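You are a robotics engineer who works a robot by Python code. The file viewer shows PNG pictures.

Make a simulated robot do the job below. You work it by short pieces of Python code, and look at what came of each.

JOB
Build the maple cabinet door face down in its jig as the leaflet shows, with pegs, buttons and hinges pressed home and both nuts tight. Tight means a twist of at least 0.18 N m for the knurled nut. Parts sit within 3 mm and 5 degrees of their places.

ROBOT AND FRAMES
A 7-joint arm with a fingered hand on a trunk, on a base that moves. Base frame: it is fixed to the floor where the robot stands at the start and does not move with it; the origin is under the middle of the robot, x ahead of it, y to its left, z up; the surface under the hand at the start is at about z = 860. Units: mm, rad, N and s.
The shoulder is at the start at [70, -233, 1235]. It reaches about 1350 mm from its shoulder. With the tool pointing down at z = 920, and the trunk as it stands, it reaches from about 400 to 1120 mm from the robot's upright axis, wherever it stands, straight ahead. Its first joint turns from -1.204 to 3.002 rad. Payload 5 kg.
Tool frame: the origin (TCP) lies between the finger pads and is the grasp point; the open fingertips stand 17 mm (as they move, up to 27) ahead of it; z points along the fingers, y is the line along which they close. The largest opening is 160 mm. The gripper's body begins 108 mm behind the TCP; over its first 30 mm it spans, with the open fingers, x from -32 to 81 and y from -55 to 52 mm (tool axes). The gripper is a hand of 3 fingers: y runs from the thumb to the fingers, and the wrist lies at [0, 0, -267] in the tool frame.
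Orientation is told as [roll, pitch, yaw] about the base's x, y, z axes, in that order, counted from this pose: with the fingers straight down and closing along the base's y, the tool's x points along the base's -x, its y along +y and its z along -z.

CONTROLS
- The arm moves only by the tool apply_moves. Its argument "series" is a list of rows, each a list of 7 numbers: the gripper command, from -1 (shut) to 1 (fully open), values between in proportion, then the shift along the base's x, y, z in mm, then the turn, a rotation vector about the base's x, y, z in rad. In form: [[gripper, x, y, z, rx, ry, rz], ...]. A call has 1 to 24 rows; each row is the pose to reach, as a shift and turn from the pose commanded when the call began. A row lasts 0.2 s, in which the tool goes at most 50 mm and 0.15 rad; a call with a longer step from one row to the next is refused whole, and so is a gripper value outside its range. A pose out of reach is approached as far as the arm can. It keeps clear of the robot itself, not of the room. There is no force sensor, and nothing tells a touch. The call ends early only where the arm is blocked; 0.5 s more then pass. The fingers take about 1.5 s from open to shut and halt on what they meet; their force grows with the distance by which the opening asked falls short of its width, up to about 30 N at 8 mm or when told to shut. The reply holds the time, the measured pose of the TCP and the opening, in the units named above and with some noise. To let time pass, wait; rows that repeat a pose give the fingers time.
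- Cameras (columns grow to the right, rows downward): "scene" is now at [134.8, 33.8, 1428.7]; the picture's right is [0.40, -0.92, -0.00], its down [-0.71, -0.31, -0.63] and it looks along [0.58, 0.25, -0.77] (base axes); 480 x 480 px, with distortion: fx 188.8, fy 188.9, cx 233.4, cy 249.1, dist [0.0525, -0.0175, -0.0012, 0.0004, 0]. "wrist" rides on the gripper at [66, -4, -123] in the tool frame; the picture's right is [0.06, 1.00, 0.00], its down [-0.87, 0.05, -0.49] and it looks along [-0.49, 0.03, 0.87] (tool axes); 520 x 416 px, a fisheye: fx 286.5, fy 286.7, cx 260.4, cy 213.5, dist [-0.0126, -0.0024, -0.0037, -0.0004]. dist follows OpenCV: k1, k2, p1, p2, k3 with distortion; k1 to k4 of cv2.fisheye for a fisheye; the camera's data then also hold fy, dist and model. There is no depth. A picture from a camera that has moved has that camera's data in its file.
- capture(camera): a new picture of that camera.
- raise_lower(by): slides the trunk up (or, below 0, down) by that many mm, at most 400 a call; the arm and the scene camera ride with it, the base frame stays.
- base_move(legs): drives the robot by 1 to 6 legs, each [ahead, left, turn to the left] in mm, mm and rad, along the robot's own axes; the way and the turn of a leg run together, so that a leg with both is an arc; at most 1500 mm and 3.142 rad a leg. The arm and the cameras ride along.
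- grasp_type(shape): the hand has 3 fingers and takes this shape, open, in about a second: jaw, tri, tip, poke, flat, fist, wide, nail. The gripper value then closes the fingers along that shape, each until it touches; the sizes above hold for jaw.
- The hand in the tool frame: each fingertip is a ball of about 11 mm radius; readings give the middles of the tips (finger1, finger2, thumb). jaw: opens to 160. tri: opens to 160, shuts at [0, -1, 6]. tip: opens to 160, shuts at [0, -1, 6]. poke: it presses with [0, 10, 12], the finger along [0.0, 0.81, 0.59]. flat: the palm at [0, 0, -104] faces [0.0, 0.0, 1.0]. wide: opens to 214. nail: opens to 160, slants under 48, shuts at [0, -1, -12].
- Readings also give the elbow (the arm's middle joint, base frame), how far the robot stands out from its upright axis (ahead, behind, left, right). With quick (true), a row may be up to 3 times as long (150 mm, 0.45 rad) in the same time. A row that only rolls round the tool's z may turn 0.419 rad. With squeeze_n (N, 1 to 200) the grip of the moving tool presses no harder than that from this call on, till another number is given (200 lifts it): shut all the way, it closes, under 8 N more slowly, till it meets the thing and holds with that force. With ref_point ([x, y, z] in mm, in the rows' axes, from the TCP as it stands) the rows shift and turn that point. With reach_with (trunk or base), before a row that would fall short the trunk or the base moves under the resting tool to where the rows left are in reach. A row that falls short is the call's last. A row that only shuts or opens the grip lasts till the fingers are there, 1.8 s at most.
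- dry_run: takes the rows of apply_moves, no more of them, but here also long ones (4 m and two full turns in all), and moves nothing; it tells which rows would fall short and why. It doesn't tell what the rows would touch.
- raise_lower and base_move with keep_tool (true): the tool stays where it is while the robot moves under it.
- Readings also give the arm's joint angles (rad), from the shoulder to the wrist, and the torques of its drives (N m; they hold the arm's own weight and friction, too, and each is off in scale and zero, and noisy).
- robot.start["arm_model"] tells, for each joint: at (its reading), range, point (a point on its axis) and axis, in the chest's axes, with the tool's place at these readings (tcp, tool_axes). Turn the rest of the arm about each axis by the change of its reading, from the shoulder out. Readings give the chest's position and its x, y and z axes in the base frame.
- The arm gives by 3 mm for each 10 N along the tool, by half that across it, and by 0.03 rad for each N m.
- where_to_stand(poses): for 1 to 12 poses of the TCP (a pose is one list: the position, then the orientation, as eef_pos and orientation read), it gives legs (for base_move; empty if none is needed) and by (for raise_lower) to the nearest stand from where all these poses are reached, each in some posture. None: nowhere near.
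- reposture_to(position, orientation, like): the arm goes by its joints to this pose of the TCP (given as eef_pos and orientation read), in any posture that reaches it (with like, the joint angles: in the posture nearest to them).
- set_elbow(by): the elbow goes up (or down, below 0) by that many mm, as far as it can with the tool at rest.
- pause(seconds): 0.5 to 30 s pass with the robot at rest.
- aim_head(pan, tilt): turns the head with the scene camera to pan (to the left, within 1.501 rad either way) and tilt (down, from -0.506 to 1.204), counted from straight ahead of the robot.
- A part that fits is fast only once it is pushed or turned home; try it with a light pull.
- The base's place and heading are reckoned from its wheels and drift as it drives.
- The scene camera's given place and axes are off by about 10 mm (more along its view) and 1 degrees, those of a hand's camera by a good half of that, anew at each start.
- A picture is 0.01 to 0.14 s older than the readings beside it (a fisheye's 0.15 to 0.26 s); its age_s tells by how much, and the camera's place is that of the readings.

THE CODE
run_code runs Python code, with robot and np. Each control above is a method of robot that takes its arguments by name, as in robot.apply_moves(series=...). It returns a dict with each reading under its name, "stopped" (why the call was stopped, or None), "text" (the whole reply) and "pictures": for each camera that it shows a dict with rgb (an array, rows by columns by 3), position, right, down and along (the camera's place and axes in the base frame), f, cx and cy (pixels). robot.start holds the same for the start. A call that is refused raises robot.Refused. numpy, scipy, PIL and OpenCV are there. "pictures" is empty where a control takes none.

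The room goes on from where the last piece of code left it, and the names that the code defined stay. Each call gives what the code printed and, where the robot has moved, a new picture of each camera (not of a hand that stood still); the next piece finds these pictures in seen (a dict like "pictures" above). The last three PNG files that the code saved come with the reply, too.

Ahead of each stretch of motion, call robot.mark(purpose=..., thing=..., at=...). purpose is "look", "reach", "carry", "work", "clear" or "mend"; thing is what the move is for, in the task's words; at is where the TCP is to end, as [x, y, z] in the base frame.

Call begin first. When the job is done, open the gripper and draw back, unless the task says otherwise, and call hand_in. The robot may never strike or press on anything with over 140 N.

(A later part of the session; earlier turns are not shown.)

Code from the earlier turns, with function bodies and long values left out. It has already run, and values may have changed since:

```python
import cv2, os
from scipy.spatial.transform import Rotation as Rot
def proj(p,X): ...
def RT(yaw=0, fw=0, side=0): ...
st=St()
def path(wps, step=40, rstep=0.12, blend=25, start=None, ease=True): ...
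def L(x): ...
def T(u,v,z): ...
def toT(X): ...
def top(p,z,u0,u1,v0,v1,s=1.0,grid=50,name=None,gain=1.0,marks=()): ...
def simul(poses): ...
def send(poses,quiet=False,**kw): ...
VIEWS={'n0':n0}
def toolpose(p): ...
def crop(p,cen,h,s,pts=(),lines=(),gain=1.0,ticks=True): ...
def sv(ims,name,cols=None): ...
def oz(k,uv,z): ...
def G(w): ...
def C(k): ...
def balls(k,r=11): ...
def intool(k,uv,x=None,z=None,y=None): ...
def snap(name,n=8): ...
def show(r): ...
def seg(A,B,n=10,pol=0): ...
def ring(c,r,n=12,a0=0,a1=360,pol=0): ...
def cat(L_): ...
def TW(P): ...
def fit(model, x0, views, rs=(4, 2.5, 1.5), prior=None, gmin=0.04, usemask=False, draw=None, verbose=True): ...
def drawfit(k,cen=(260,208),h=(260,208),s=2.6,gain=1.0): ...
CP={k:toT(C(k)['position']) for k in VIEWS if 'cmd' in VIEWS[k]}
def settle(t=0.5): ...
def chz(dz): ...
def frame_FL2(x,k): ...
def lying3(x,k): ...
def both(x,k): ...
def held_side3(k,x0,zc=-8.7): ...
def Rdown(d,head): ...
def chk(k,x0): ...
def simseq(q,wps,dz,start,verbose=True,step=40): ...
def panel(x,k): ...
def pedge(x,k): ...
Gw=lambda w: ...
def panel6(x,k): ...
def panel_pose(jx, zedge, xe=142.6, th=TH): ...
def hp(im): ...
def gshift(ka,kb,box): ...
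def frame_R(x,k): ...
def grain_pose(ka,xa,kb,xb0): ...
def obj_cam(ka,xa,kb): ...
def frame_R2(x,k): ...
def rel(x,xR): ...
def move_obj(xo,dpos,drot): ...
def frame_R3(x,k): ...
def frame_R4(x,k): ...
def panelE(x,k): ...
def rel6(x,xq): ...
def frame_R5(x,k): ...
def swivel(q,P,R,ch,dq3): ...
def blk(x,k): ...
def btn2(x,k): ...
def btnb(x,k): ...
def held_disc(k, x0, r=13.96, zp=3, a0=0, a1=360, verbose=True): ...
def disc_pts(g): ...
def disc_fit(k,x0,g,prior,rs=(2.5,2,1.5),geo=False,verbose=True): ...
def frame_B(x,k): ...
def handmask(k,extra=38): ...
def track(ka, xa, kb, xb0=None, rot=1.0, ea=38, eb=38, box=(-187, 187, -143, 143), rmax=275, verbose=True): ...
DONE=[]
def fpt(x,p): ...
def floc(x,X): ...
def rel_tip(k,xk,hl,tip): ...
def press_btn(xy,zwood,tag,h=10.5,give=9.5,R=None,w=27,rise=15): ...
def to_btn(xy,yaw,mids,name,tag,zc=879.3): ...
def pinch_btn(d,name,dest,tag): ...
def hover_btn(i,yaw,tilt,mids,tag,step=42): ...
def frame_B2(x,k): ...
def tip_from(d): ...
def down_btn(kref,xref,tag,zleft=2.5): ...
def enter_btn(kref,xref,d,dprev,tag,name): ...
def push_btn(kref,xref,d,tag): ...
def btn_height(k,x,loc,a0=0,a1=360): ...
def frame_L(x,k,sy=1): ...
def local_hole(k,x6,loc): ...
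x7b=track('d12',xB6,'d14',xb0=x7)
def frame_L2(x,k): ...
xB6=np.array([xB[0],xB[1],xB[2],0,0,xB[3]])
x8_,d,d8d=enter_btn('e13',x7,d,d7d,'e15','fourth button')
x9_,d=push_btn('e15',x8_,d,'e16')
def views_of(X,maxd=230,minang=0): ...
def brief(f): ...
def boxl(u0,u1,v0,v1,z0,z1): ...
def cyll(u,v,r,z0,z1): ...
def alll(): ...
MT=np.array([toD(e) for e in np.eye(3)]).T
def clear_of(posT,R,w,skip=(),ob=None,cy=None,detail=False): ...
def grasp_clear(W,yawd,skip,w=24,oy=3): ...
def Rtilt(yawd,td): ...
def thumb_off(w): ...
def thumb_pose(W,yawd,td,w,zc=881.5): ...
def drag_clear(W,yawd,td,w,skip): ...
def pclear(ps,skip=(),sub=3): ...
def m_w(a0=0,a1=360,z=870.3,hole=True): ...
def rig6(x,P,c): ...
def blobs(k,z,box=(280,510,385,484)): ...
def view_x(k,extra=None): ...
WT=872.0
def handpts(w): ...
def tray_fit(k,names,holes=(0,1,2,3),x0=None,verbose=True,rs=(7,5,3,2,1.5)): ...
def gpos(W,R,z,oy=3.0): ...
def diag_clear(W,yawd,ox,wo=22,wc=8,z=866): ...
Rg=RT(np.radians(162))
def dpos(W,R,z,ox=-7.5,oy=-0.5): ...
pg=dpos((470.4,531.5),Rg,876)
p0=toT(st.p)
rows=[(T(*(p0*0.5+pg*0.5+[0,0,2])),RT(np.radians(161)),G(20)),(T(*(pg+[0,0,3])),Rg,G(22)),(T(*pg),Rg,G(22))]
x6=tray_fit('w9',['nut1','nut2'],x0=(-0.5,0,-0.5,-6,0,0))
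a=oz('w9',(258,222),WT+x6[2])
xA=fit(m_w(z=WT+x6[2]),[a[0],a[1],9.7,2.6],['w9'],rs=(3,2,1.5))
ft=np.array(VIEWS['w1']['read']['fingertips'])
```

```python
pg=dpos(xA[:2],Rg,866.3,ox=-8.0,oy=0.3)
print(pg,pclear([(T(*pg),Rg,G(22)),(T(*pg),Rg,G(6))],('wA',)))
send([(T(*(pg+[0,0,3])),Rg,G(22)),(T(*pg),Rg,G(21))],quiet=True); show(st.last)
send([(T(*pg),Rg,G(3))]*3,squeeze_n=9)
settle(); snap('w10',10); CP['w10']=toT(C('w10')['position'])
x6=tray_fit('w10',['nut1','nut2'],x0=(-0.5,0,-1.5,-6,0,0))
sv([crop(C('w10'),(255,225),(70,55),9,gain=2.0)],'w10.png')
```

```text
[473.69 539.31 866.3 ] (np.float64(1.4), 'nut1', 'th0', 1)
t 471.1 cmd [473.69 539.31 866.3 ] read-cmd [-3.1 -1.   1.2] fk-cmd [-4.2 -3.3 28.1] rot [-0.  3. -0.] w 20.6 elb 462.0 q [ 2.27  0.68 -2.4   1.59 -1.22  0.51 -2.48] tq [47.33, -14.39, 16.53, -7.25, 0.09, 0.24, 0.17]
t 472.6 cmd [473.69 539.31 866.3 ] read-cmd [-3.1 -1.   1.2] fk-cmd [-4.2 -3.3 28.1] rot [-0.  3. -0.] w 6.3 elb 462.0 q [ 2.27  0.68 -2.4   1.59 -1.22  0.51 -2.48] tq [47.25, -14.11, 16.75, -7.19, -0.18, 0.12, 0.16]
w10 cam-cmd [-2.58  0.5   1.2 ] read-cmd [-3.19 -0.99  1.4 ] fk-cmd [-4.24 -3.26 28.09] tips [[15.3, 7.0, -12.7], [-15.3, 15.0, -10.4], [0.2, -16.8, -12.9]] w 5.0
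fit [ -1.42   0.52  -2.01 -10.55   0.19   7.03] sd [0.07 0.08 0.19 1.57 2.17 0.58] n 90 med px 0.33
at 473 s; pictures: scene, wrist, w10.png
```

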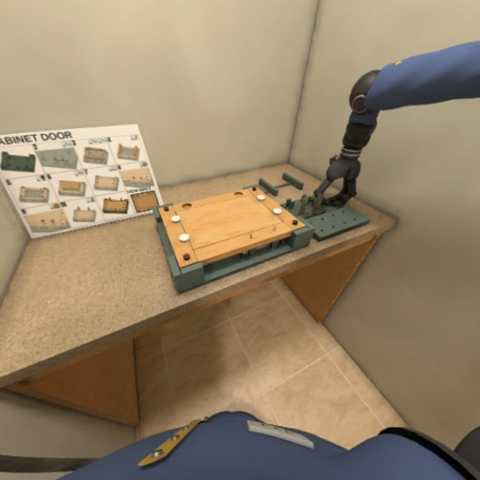

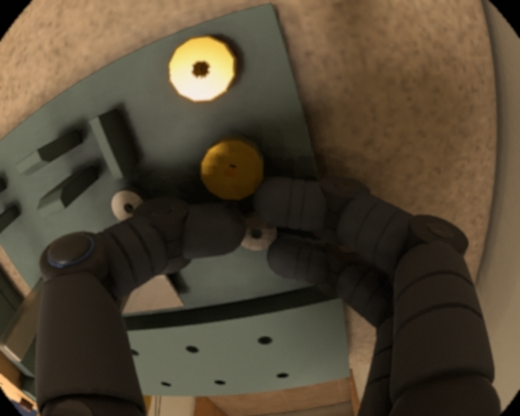

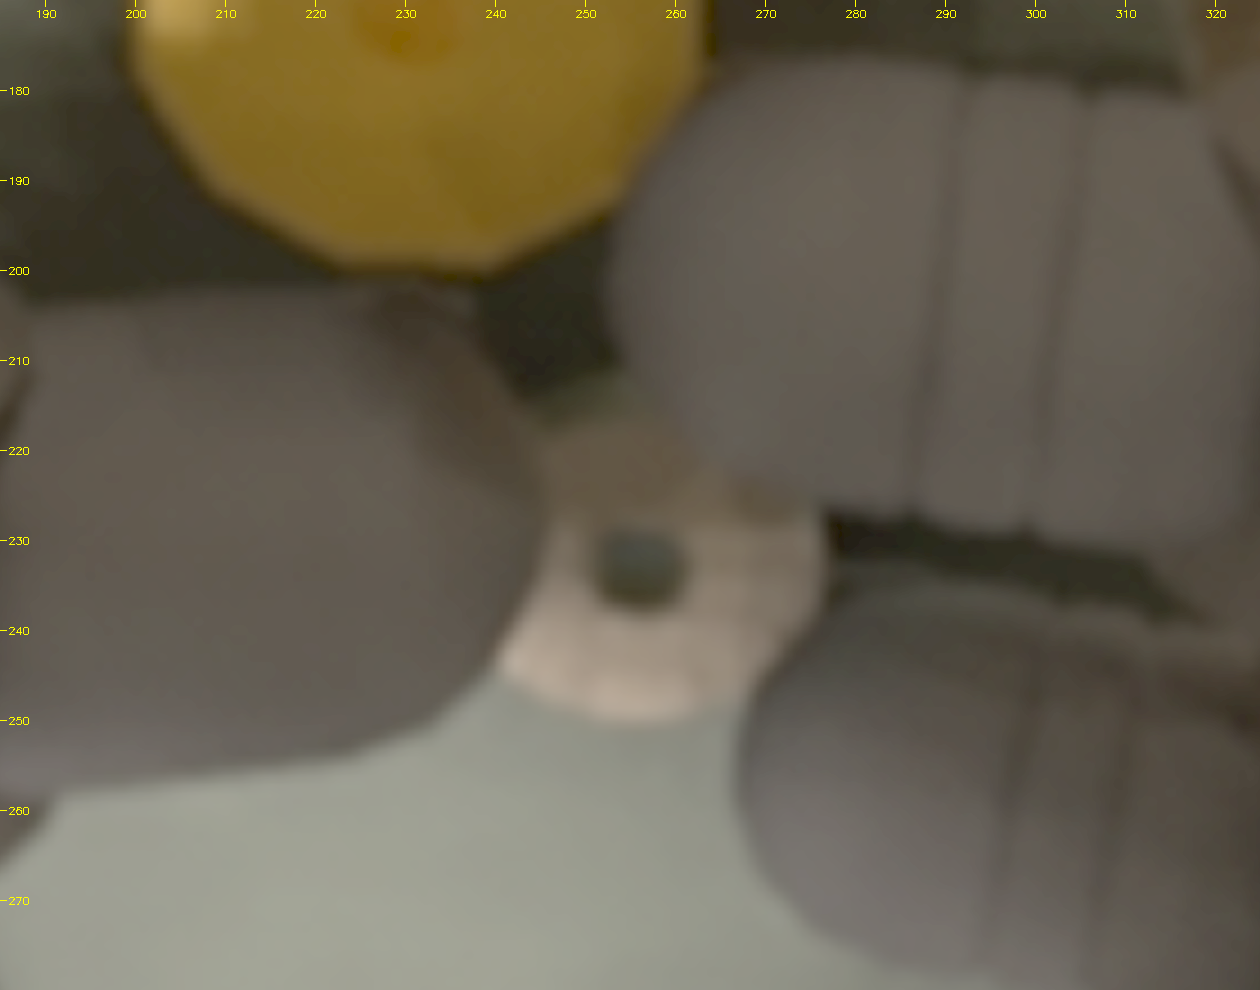

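```python
robot.mark(purpose='carry',thing='first washer',at=L(T(121,421.7,935)))
send([(T(*(pg+[0,0,z])),Rg,G(3)) for z in (1.5,4,9,17)])
settle(); snap('w11',12); CP['w11']=toT(C('w11')['position'])
sv([crop(C('w11'),(255,225),(70,55),9,gain=2.0)],'w11.png')
```

```text
t 474.3 cmd [473.69 539.31 883.3 ] read-cmd [-1.6  1.4  0. ] fk-cmd [-5.7 -2.6 27. ] rot [-0.  3. -0.] w 4.8 elb 456.0 q [ 2.29  0.68 -2.4   1.58 -1.24  0.53 -2.48] tq [48.43, -14.64, 16.78, -7.47, -0.06, 0.24, 0.18]
w11 cam-cmd [-4.7   0.62  0.87] read-cmd [-1.43  1.25  0.5 ] fk-cmd [-5.42 -2.26 27.48] tips [[14.6, 5.8, -13.6], [-15.2, 15.6, -11.5], [0.2, -16.8, -12.9]] w 4.8
at 475 s; pictures: scene, wrist, w11.png
```

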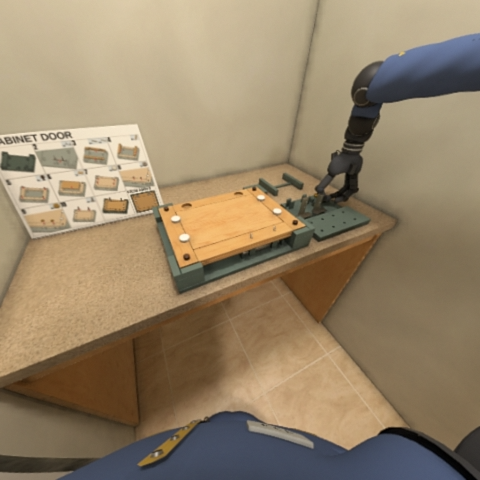

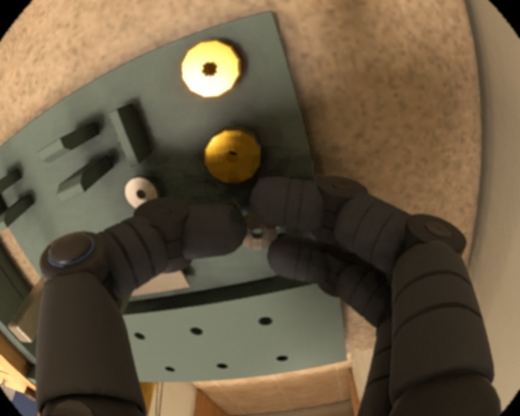

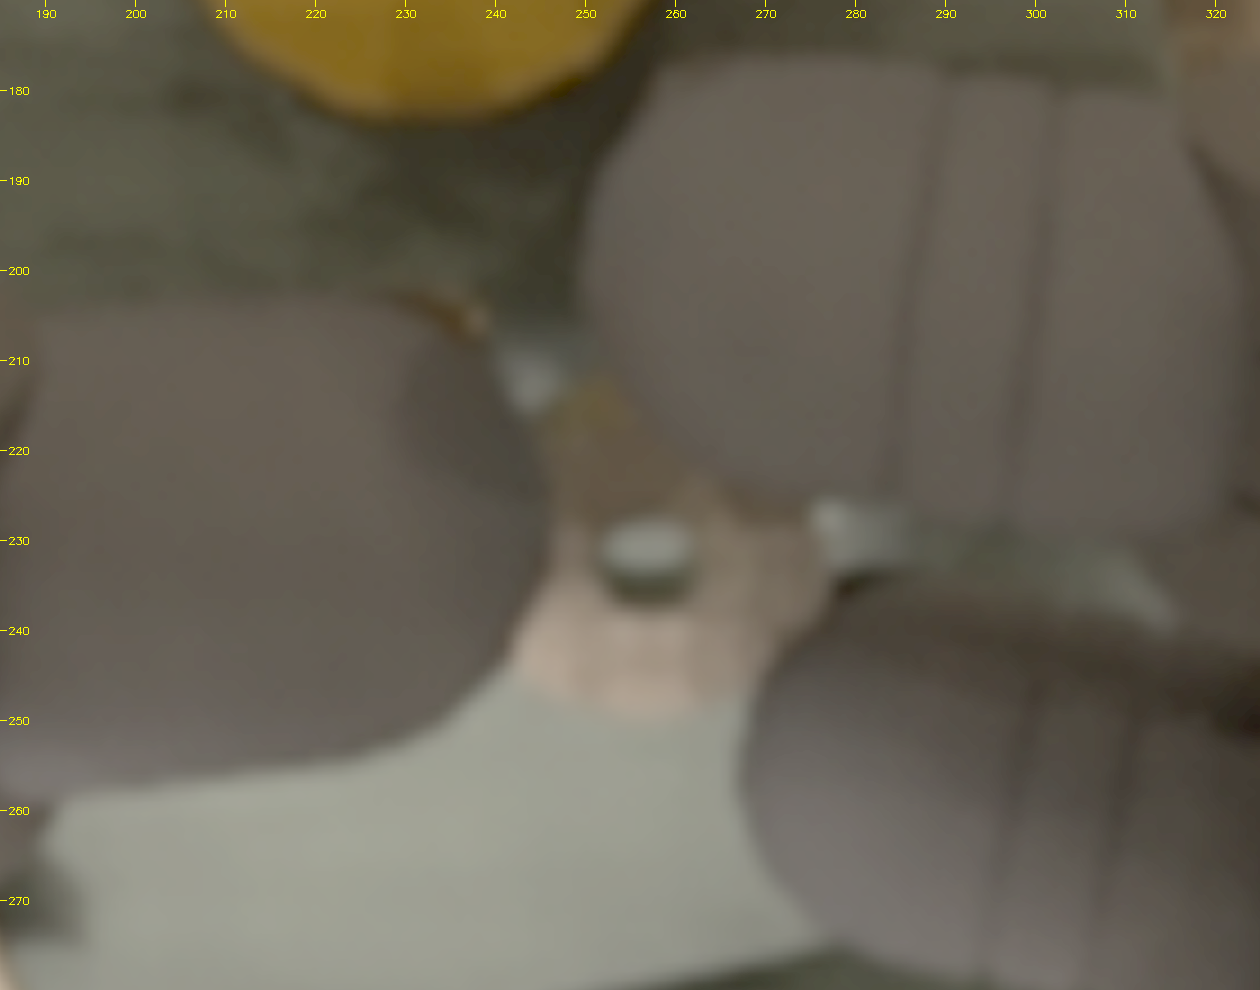

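```python
x10=tray_fit('w10',['nut2'],holes=(0,1,2,3,4,5),x0=(-0.5,0,-1.5,-6,0,0))
x9=tray_fit('w9',['nut2'],holes=(0,1,2,3,4,5),x0=(-0.5,0,-0.5,-6,0,0))
def tool_of(k):
    P,R=toolpose(C(k)); return toT(P), MT@R
print(tool_of('w10')[0], VIEWS['w10']['cmd'][0] if isinstance(VIEWS['w10']['cmd'],(tuple,list)) else '')
def held_w(k,x0,prior,arcs=((128,222),(72,92)),barcs=((-38,-22),),r=9.67,rh=2.68,t=None,lens=True,verbose=True,rs=(3,2,1.5)):
    P0t,Rt=tool_of(k)
    def m(x,kk):
        Rw=Rot.from_rotvec([x[3]*1e-3,x[4]*1e-3,0]).as_matrix()
        P=[];Tn=[]
        def arc(rr,dz,a0,a1,n):
            for a in np.radians(np.linspace(a0,a1,n)):
                P.append(np.array(x[:3])+Rw@np.array([rr*np.cos(a),rr*np.sin(a),dz])); Tn.append(Rw@np.array([-np.sin(a),np.cos(a),0]))
        for a0,a1 in arcs: arc(r,0,a0,a1,max(3,int((a1-a0)/6)))
        arc(rh,0,0,345,24)
        if lens:
            arc(rh,x[5],150,210,5)
            for a0,a1 in barcs: arc(r,x[5],a0,a1,3)
        P=np.array(P);Tn=np.array(Tn)
        return P0t+P@Rt.T,Tn@Rt.T,np.zeros(len(P))
    return fit(m,x0,[k],rs=rs,prior=prior,gmin=0.015,verbose=verbose)
z10=866.3-(WT+x10[2]); print('z10',z10)
h0=intool('w10',(256,233.2),z=z10); print(h0)
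xw10=held_w('w10',[h0[0],h0[1],z10,0,0,4],(2,2,0.05,100,100,0.01),arcs=((145,222),(72,100)),lens=False); im1=drawfit('w10',(257,231),26,14,2.5)
xw11=held_w('w11',[h0[0],h0[1],z10,0,0,4],(2,2,0.05,100,100,2),arcs=((150,218),(80,100))); im2=drawfit('w11',(257,231),26,14,2.5)
sv([im1,im2],'wheld.png')
```

```text
fit [-1.2   0.1  -2.09 -9.45 -0.19  3.53] sd [0.07 0.11 0.19 1.84 1.23 0.56] n 102 med px 0.23
fit [-0.52  0.5  -0.24 -7.48  1.15  1.14] sd [0.09 0.11 0.21 1.92 1.21 0.78] n 107 med px 0.23
[474.95 540.09 862.01] [ 662.7  -267.57  866.3 ]
z10 -3.6078260654365977
[-8.16 -0.29 -3.61]
fit [ -7.01  -0.01  -3.61 311.31  -7.74   4.  ] sd [ 0.1   0.07  0.05 30.57 33.14  0.01] n 24 med px 0.21
fit [  -8.33    0.22   -3.61  294.82 -346.6     7.8 ] sd [ 0.12  0.09  0.05 60.95 42.78  1.14] n 28 med px 0.34
at 475 s; pictures: wheld.png
```

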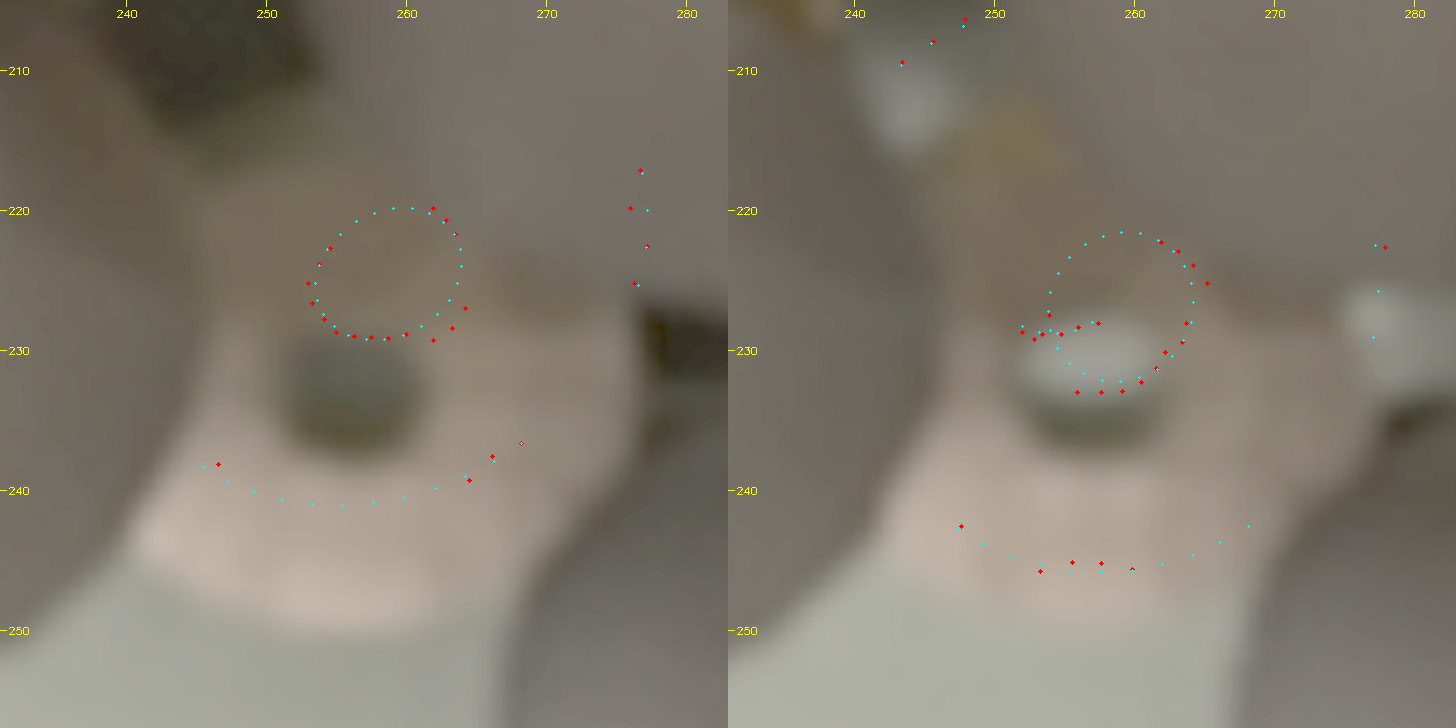

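```python
def tool_of(k):
    c=VIEWS[k]['cmd']; return toT(c[0]), MT@c[1]
P0t,Rt=tool_of('w10')
Xw=oz('w10',(256,233.2),WT+x10[2]); print(Rt.T@(Xw-P0t), h0, toT(toolpose(VIEWS['w10'])[0]), P0t)
xw10=held_w('w10',[h0[0],h0[1],z10,0,0,4],(2,2,0.05,100,100,0.01),arcs=((145,222),(72,100)),lens=False); im1=drawfit('w10',(257,231),26,14,2.5)
xw11=held_w('w11',[h0[0],h0[1],z10,0,0,4],(2,2,0.05,100,100,2),arcs=((150,218),(80,100)),rs=(2,1.5,1.2)); im2=drawfit('w11',(257,231),26,14,2.5)
sv([im1,im2],'wheld.png')
```

```text
[-8.16 -0.28 -3.61] [-8.16 -0.29 -3.61] [473.69 539.31 866.3 ] [473.69 539.31 866.3 ]
fit [ -8.42  -0.25  -3.61  -4.28 -24.2    4.  ] sd [ 0.06  0.05  0.05 25.22 12.52  0.01] n 40 med px 0.12
fit [ -8.14   0.31  -3.61  49.42 -39.09   4.42] sd [ 0.08  0.07  0.05 27.72 15.66  0.17] n 44 med px 0.26
at 475 s; pictures: wheld.png
```

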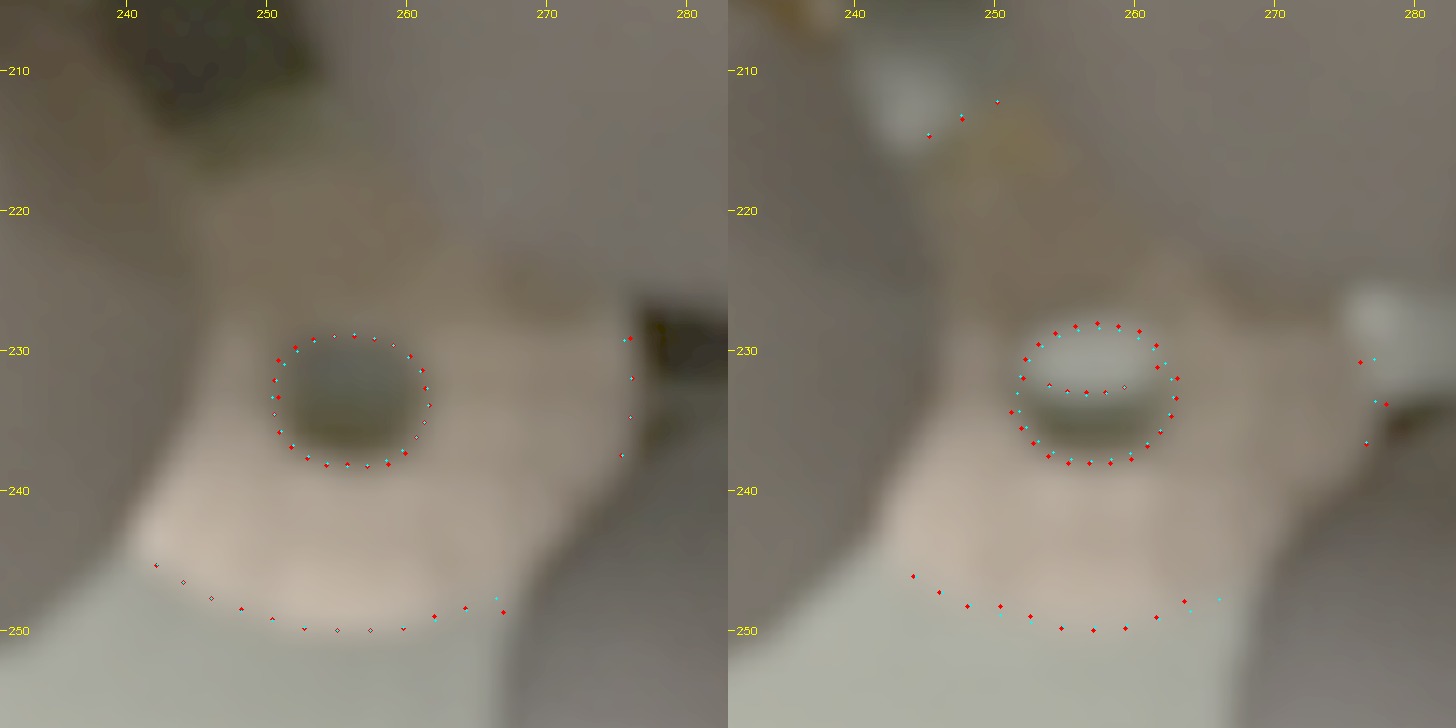

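```python
def cam_at(k,posT,R):
    c=dict(C(k)); p0,R0=VIEWS[k]['cmd'][:2]; M=R@R0.T
    c['position']=T(*posT)+M@(np.array(c['position'])-p0)
    for a in ('right','down','along'): c[a]=M@np.array(c[a])
    return c
WH=np.array([-8.15,0.3,0.7])   # washer's bottom centre in tool
def wpos(X,R): return np.array(X,float)-MT@R@WH
im=crop(C('w11'),(250,200),(110,90),5,gain=1.6)
for d in [(0,0,25),(10,-3,20),(14,-4,25),(10,-10,25),(8,-16,18),(14,-12,22),(20,-6,30),(10,22,6)]:
    c=cam_at('w11',wpos(np.array([121,421.7,947])+d,Rg),Rg)
    a,b=proj(c,T(121,421.7,947)),proj(c,T(121,421.7,932.6))
    print(d,a.round(),b.round())
    f=lambda q:(int((q[0]-140)*5),int((q[1]-110)*5))
    cv2.line(im,f(a),f(b),(0,255,255),2); cv2.putText(im,str(d),f(b),0,0.45,(255,255,0))
sv([im],'hv.png')
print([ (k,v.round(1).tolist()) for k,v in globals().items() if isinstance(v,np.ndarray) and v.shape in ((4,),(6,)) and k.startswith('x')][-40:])
print(DONE)
```

```text
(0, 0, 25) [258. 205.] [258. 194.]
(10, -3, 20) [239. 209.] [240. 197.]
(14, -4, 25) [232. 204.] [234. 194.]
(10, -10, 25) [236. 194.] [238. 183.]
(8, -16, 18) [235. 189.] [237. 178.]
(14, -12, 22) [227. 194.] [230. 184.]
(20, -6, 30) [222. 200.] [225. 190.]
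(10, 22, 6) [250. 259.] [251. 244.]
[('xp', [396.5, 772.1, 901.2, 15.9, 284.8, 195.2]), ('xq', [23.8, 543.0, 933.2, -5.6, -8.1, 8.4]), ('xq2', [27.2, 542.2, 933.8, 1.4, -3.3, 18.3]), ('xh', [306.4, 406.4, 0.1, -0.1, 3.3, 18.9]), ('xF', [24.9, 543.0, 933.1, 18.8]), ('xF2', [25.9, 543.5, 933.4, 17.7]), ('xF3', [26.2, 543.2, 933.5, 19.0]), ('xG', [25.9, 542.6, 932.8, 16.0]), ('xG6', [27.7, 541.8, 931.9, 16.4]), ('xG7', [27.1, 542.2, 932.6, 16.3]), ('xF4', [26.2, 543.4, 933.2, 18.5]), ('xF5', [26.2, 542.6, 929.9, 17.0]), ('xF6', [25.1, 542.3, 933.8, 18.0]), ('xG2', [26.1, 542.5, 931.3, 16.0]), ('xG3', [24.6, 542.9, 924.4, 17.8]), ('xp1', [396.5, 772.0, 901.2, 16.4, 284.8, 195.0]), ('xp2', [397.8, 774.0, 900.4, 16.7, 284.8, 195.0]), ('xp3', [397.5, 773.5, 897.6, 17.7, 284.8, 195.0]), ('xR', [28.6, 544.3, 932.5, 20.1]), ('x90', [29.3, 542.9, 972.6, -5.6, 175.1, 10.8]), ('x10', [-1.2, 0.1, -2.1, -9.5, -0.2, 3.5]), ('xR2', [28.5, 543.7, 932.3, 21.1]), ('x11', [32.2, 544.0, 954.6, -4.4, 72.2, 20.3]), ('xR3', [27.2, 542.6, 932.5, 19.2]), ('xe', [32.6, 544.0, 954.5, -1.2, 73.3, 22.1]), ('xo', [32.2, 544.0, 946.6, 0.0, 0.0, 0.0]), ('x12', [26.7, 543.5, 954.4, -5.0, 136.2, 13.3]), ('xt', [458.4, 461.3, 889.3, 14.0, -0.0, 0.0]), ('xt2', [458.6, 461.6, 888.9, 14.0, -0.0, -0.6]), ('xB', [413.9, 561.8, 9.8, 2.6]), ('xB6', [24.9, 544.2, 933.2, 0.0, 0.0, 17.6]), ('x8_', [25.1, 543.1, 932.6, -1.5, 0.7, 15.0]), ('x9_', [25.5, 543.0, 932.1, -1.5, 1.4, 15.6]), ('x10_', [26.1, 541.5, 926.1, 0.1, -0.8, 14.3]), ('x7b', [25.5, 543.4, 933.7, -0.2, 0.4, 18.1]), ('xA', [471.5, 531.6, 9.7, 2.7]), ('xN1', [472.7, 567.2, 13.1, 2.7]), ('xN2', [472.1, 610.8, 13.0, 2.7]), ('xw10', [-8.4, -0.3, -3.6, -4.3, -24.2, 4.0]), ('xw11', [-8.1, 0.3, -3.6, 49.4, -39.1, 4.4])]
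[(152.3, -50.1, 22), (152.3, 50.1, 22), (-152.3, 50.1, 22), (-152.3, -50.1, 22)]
at 475 s; pictures: hv.png
```

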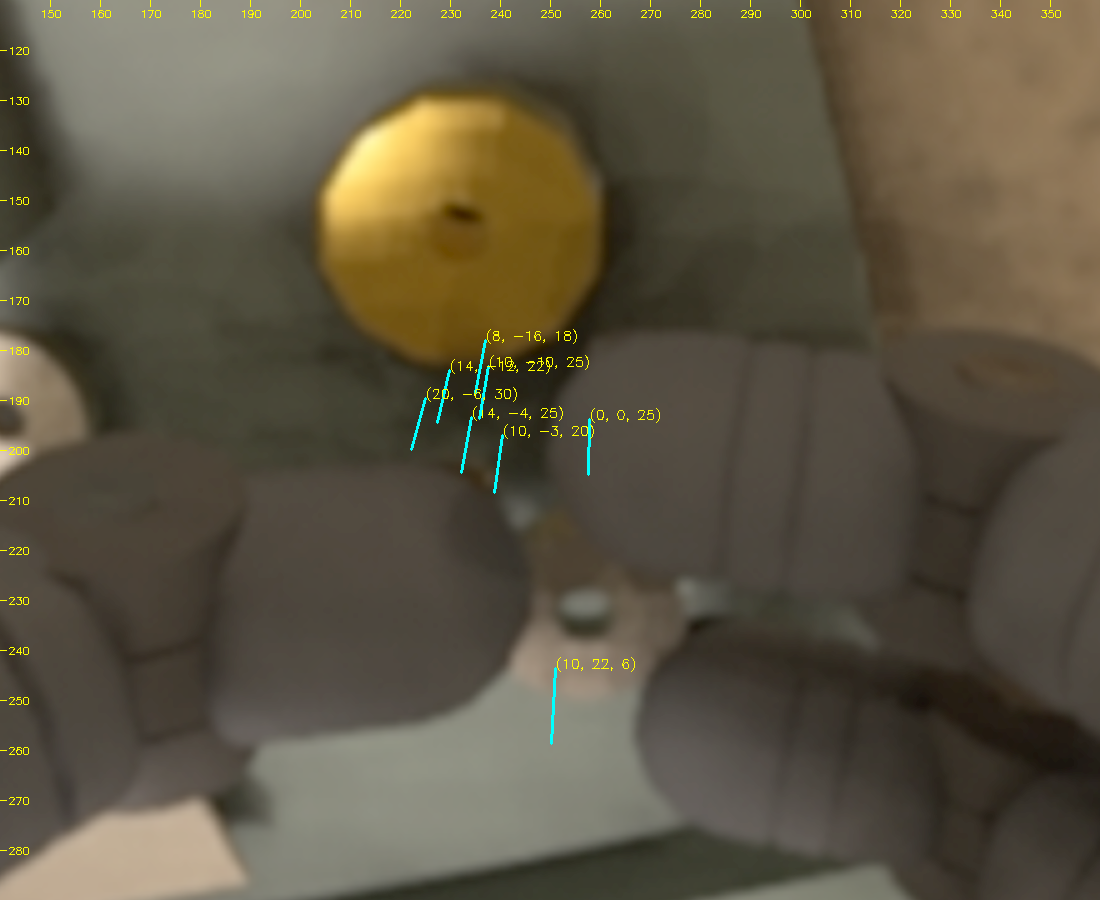

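```python
ph=wpos(np.array([121,421.7,947])+[11,-13,20],Rg)
p0=toT(st.p); g=G(3)
wps=[(T(p0[0],p0[1],945),Rg,g),(T(p0[0]-35,p0[1]-12,975),Rg,g),(T(ph[0]+45,ph[1]+12,977),Rg,g),(T(*ph),Rg,g)]
ps=path(wps,step=40,blend=20)
print(len(ps),simul(ps),pclear(ps,('wA',)))
send(ps)
settle(); snap('w12',12); CP['w12']=toT(C('w12')['position'])
sv([crop(C('w12'),(260,208),(260,208),2.6,gain=1.0)],'w12.png')
sv([crop(C('w12'),(245,210),(50,45),11,gain=1.5)],'w12b.png')
```

```text
12 (array([ 2.44,  0.61, -2.04,  2.2 , -1.22,  0.6 , -1.72]), np.float64(456.50040343143826), np.float64(0.004239133959408696)) (np.float64(14.4), 'nut1', 'fa0', 0)
t 477.5 cmd [134.23 416.54 967.7 ] read-cmd [-1.6 -1.4  0.4] fk-cmd [-2.1 -4.1 25.3] rot [ 1. -3. -1.] w 4.0 elb 408.0 q [ 2.44  0.61 -2.04  2.21 -1.22  0.59 -1.72] tq [35.16, -8.43, 14.97, -8.38, 0.01, 0.19, 0.15]
w12 cam-cmd [-3.29 -0.05  1.78] read-cmd [-1.65 -1.3   0.6 ] fk-cmd [-3.35 -3.72 26.08] tips [[14.6, 5.8, -13.6], [-14.9, 14.9, -11.1], [0.3, -17.0, -12.4]] w 4.0
at 478 s; pictures: scene, wrist, w12.png, w12b.png
```

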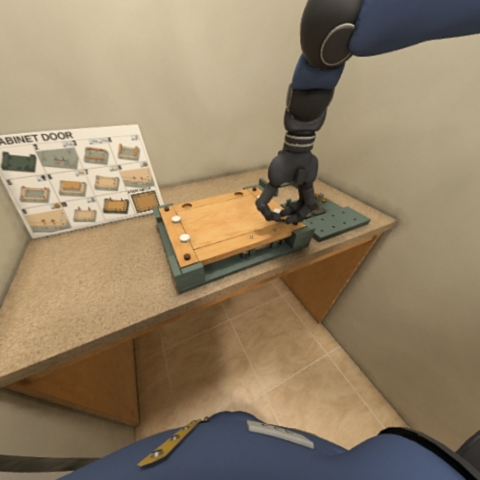

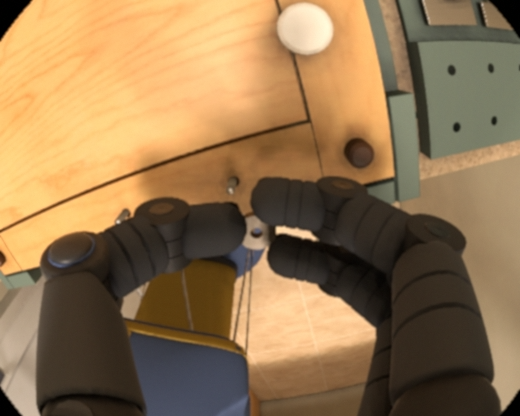

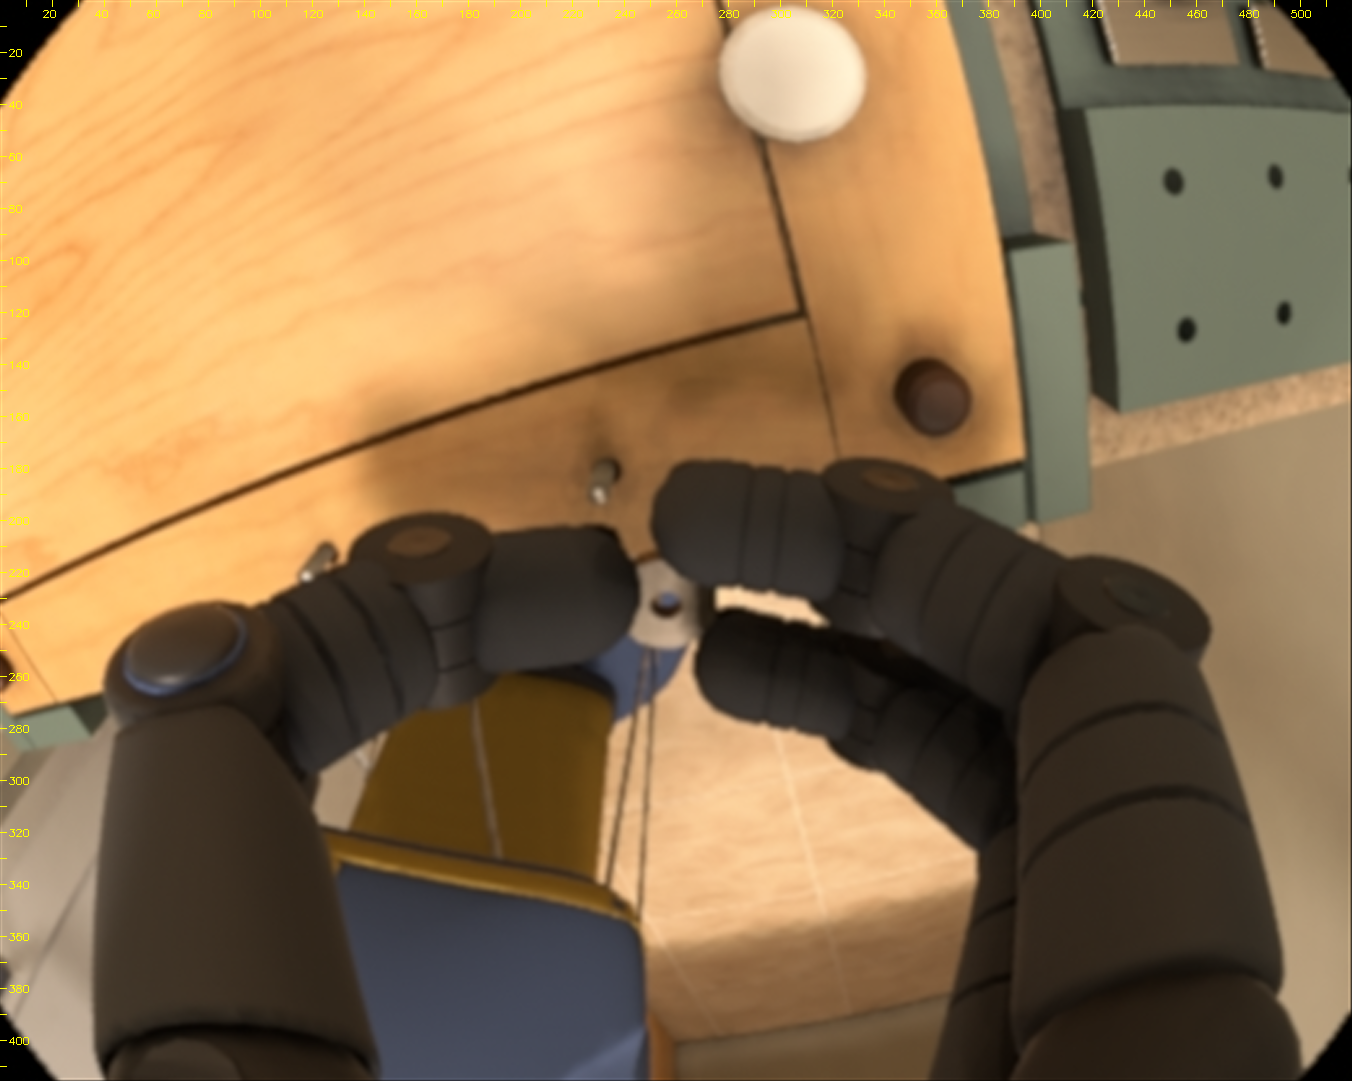

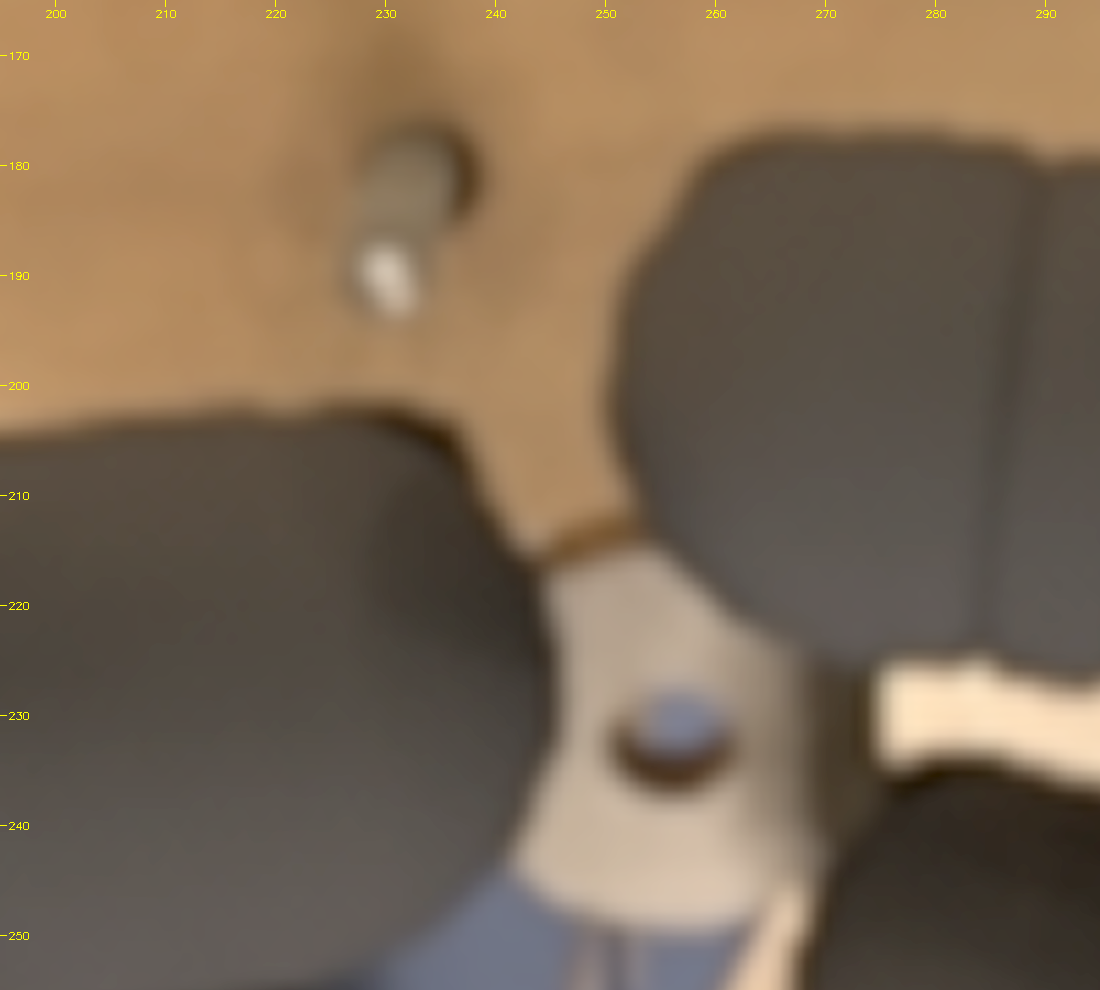

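```python
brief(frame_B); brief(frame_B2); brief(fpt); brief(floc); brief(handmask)
for kr,xr in (('b6',xB6),('b8',x8_),('b9',x9_),('b7',x7b)):
    try:
        print(kr,CP.get(kr)); r=track(kr,xr,'w12',xb0=np.array([26,543,932.6,0,0,16.5]))
    except Exception as e: print(kr,e)
xw12=held_w('w12',xw11,(2,2,0.05,200,200,0.3),arcs=((150,218),(80,100),(-38,-18)),rs=(2,1.5,1.2)); im2=drawfit('w12',(257,231),26,14,1.5)
sv([im2,top(C('w12'),932.6,60,240,390,530,s=5.2,grid=20)],'w12f.png')
```

```text
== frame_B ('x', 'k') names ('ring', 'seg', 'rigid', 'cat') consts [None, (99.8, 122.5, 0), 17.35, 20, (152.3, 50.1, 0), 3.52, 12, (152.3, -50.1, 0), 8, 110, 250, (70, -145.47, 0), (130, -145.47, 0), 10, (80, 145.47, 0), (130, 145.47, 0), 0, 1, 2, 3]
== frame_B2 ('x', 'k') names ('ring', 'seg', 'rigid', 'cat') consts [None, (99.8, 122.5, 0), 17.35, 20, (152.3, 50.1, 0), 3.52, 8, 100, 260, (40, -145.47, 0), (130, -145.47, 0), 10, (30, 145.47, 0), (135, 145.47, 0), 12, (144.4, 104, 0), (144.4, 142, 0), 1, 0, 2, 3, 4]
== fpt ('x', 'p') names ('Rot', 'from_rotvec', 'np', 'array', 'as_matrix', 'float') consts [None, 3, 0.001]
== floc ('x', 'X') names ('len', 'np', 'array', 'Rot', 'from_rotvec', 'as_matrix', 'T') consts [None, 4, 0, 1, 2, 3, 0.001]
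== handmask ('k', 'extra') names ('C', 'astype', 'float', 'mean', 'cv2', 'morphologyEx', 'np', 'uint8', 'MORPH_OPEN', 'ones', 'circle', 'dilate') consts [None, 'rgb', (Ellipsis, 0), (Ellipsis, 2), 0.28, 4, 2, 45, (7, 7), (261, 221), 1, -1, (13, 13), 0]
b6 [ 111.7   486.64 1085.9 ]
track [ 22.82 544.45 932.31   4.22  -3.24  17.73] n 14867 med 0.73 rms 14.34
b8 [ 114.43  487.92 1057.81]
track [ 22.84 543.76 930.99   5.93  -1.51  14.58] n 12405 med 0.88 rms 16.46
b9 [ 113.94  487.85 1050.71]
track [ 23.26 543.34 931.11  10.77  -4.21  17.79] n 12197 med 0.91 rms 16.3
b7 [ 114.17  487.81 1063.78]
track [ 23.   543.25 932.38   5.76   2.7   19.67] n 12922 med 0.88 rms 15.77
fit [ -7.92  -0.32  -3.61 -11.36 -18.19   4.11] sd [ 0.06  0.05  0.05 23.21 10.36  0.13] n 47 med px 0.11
at 478 s; pictures: w12f.png
```

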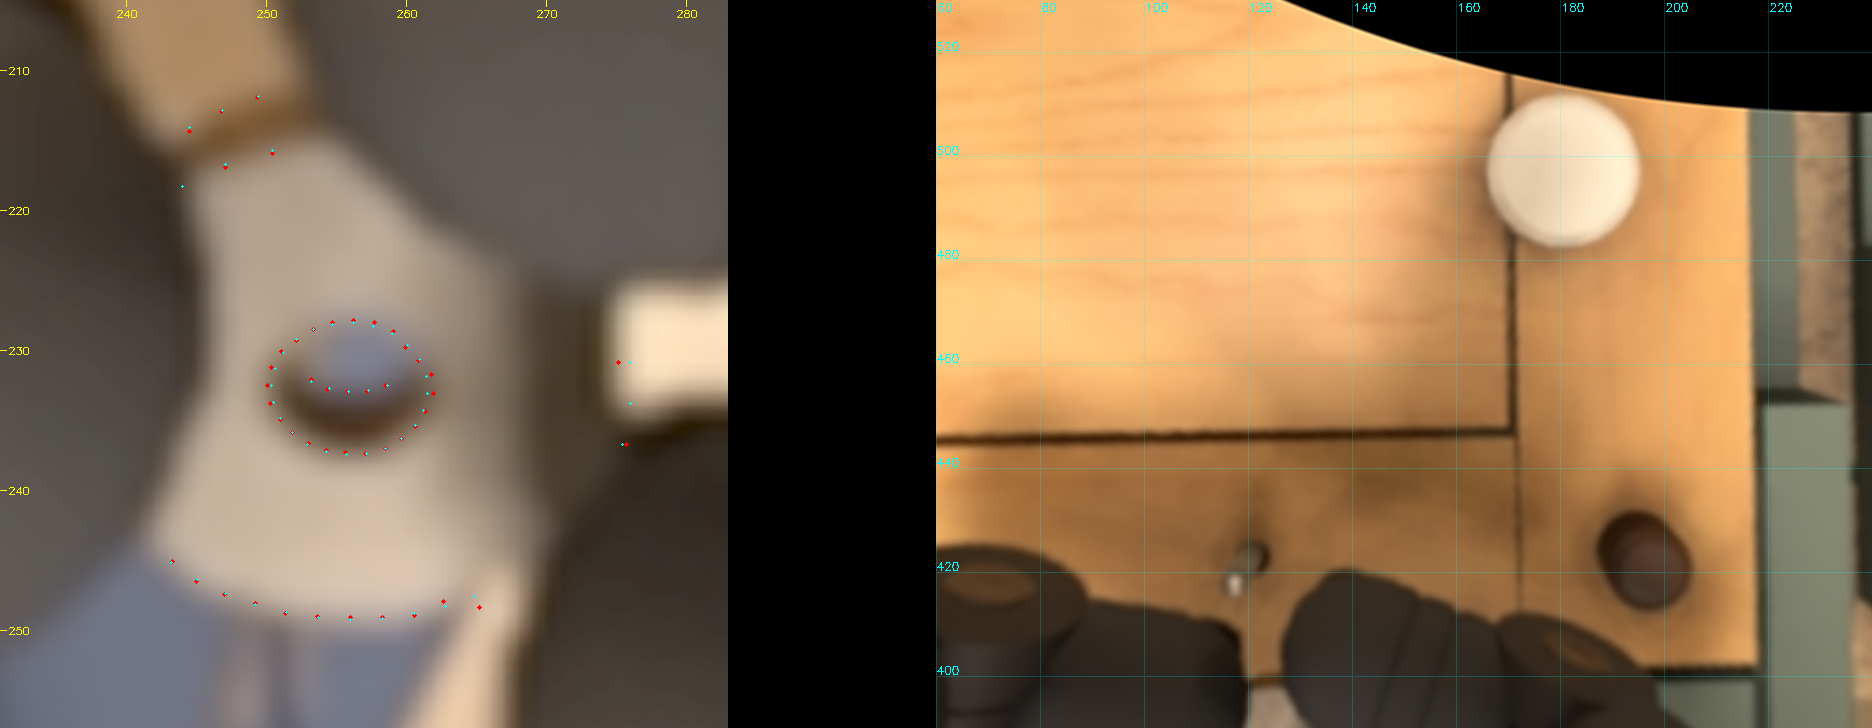

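```python
def line_ctr(k,x6,A,B,n=14,half=2.5):
    # centre of a dark line, measured in the door plane
    out=[]; A=np.array(A,float);B=np.array(B,float); d=(B-A)/np.linalg.norm(B-A); nn=np.array([-d[1],d[0],0])
    g=C(k)['rgb'].astype(float).mean(2); s=np.linspace(-half,half,41)
    prof=[]
    for t in np.linspace(0,1,n):
        P=np.array([fpt(x6,A+(B-A)*t+nn*q) for q in s]); uv=proj(C(k),TW(P))
        prof.append(ndi.map_coordinates(g,[uv[:,1],uv[:,0]],order=3))
    return s,np.array(prof)
import scipy.ndimage as ndi
xD=np.array([25.5,543.2,932.6,0,0,16.5])
def fpts(x,P):
    Rm=Rot.from_rotvec(np.array(x[3:6])*1e-3).as_matrix(); return np.asarray(P)@Rm.T+np.array(x[:3]),Rm
def door_near(x,k):
    L_=[seg((172,-145.47,0),(186,-145.47,0),n=6),seg((-160,-145.47,0),(-105,-145.47,0),n=6),ring((152.3,-50.1,8.2),13.96,n=14,a0=-60,a1=160)]
    P,Tn,pol=cat(L_); P2,Rm=fpts(x,P); return P2,Tn@Rm.T,pol
sv([top(C('w12'),932.6,-170,-60,385,470,s=7,grid=10),top(C('w12'),932.6,110,225,385,470,s=7,grid=10)],'w12t.png')
for A,B in (((144.4,-128,0),(144.4,-104,0)),((-144.4,-140,0),(-144.4,-104,0))):
    s,pr=line_ctr('w12',xD,A,B,half=6); m=pr.mean(0); m=m-np.linspace(m[0],m[-1],len(m)); print(A,s[m.argmin()],(s*np.minimum(m,0)**2).sum()/(np.minimum(m,0)**2).sum(),m.min())
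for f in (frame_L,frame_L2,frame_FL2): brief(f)
```

```text
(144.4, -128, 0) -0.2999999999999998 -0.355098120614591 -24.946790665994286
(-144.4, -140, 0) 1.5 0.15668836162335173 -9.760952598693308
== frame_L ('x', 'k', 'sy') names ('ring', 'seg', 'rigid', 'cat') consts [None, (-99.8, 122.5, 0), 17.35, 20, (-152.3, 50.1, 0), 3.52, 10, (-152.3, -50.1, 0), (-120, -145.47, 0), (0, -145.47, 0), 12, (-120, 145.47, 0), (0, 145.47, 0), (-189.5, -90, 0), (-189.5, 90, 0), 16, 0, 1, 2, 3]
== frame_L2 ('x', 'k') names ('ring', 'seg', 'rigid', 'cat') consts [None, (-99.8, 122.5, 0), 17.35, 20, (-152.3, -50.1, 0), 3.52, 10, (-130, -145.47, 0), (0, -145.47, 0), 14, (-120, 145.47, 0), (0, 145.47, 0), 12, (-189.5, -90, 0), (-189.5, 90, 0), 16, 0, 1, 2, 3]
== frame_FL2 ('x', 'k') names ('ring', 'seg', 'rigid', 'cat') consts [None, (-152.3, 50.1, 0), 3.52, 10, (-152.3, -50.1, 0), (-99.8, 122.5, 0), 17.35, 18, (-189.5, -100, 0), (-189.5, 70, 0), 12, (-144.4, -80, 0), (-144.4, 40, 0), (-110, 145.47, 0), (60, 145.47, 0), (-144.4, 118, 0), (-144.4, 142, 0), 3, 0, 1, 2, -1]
at 478 s; pictures: w12t.png
```

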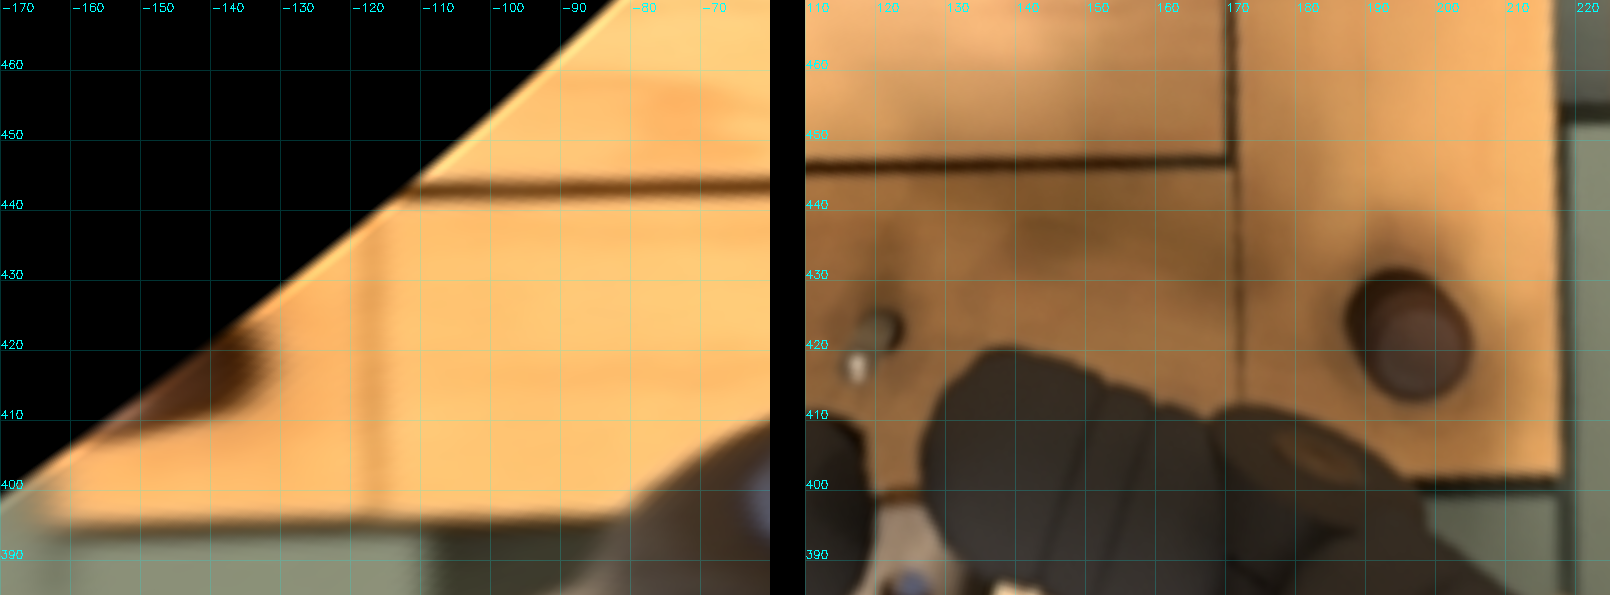

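```python
xD=np.array([25.8,544.0,932.6,0,0,17.5])
def stud_model(zb):
    def m(x,k):
        u,v,r,zt=x; cp=CP[k]; az=np.degrees(np.arctan2(cp[1]-v,cp[0]-u))
        L_=[]
        for s in (1,-1):
            a=np.radians(az+90*s); L_.append(seg((u+r*np.cos(a),v+r*np.sin(a),zb+(5 if s==-1 else 2)),(u+r*np.cos(a),v+r*np.sin(a),zt),n=7))
        L_.append(ring((u,v,zt),r,n=8,a0=az+100,a1=az+260))
        L_.append(ring((u,v,zb),r,n=5,a0=az+5,a1=az+80))
        return cat(L_)
    return m
a=oz('w12',(232.2,180.5),932.6); print(a, CP['w12'])
xs=fit(stud_model(932.6),[a[0],a[1],2.2,945.5],['w12'],rs=(2,1.5,1.2),gmin=0.01)
im=C('w12')['rgb'].astype(float)
chrom=np.clip((im[...,2]/im[...,0]-0.45)*500,0,255).astype(np.uint8)
pc=dict(C('w12')); pc['rgb']=np.repeat(chrom[...,None],3,2)
sv([drawfit('w12',(232,185),16,22,1.3),crop(pc,(232,185),16,22,lines=cyll(xs[0],xs[1],xs[2],932.6,xs[3]))],'stud.png')
for k in ['h2','h9','h12']: pass
print(views_of((121,421.7,940),215,25))
```

```text
[120.45 423.27 932.6 ] [ 152.84  481.54 1086.36]
fit [120.67 423.82   2.44 943.81] sd [0.12 0.14 0.08 0.61] n 19 med px 0.3
code308:15: RuntimeWarning: invalid value encountered in divide
  chrom=np.clip((im[...,2]/im[...,0]-0.45)*500,0,255).astype(np.uint8)
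code308:15: RuntimeWarning: invalid value encountered in cast
  chrom=np.clip((im[...,2]/im[...,0]-0.45)*500,0,255).astype(np.uint8)
[(129, 'b9', [93, 90], 31), (135, 'b8', [100, 88], 29), (140, 'b7', [106, 87], 28), (148, 'b10', [53, 96], 41), (165, 'p35', [187, 318], 50), (167, 'p30', [182, 298], 46), (168, 'p34', [187, 313], 49), (171, 'c1', [185, 175], 26), (171, 'p31', [188, 306], 47), (171, 'p32', [188, 306], 47), (171, 'p33', [187, 307], 48), (172, 'p29', [183, 289], 44), (174, 'p39', [144, 310], 50), (177, 'p38', [146, 303], 49), (179, 'p28', [185, 278], 42), (182, 'p37', [149, 294], 47), (191, 'p36', [154, 281], 44)]
at 478 s; pictures: stud.png
```

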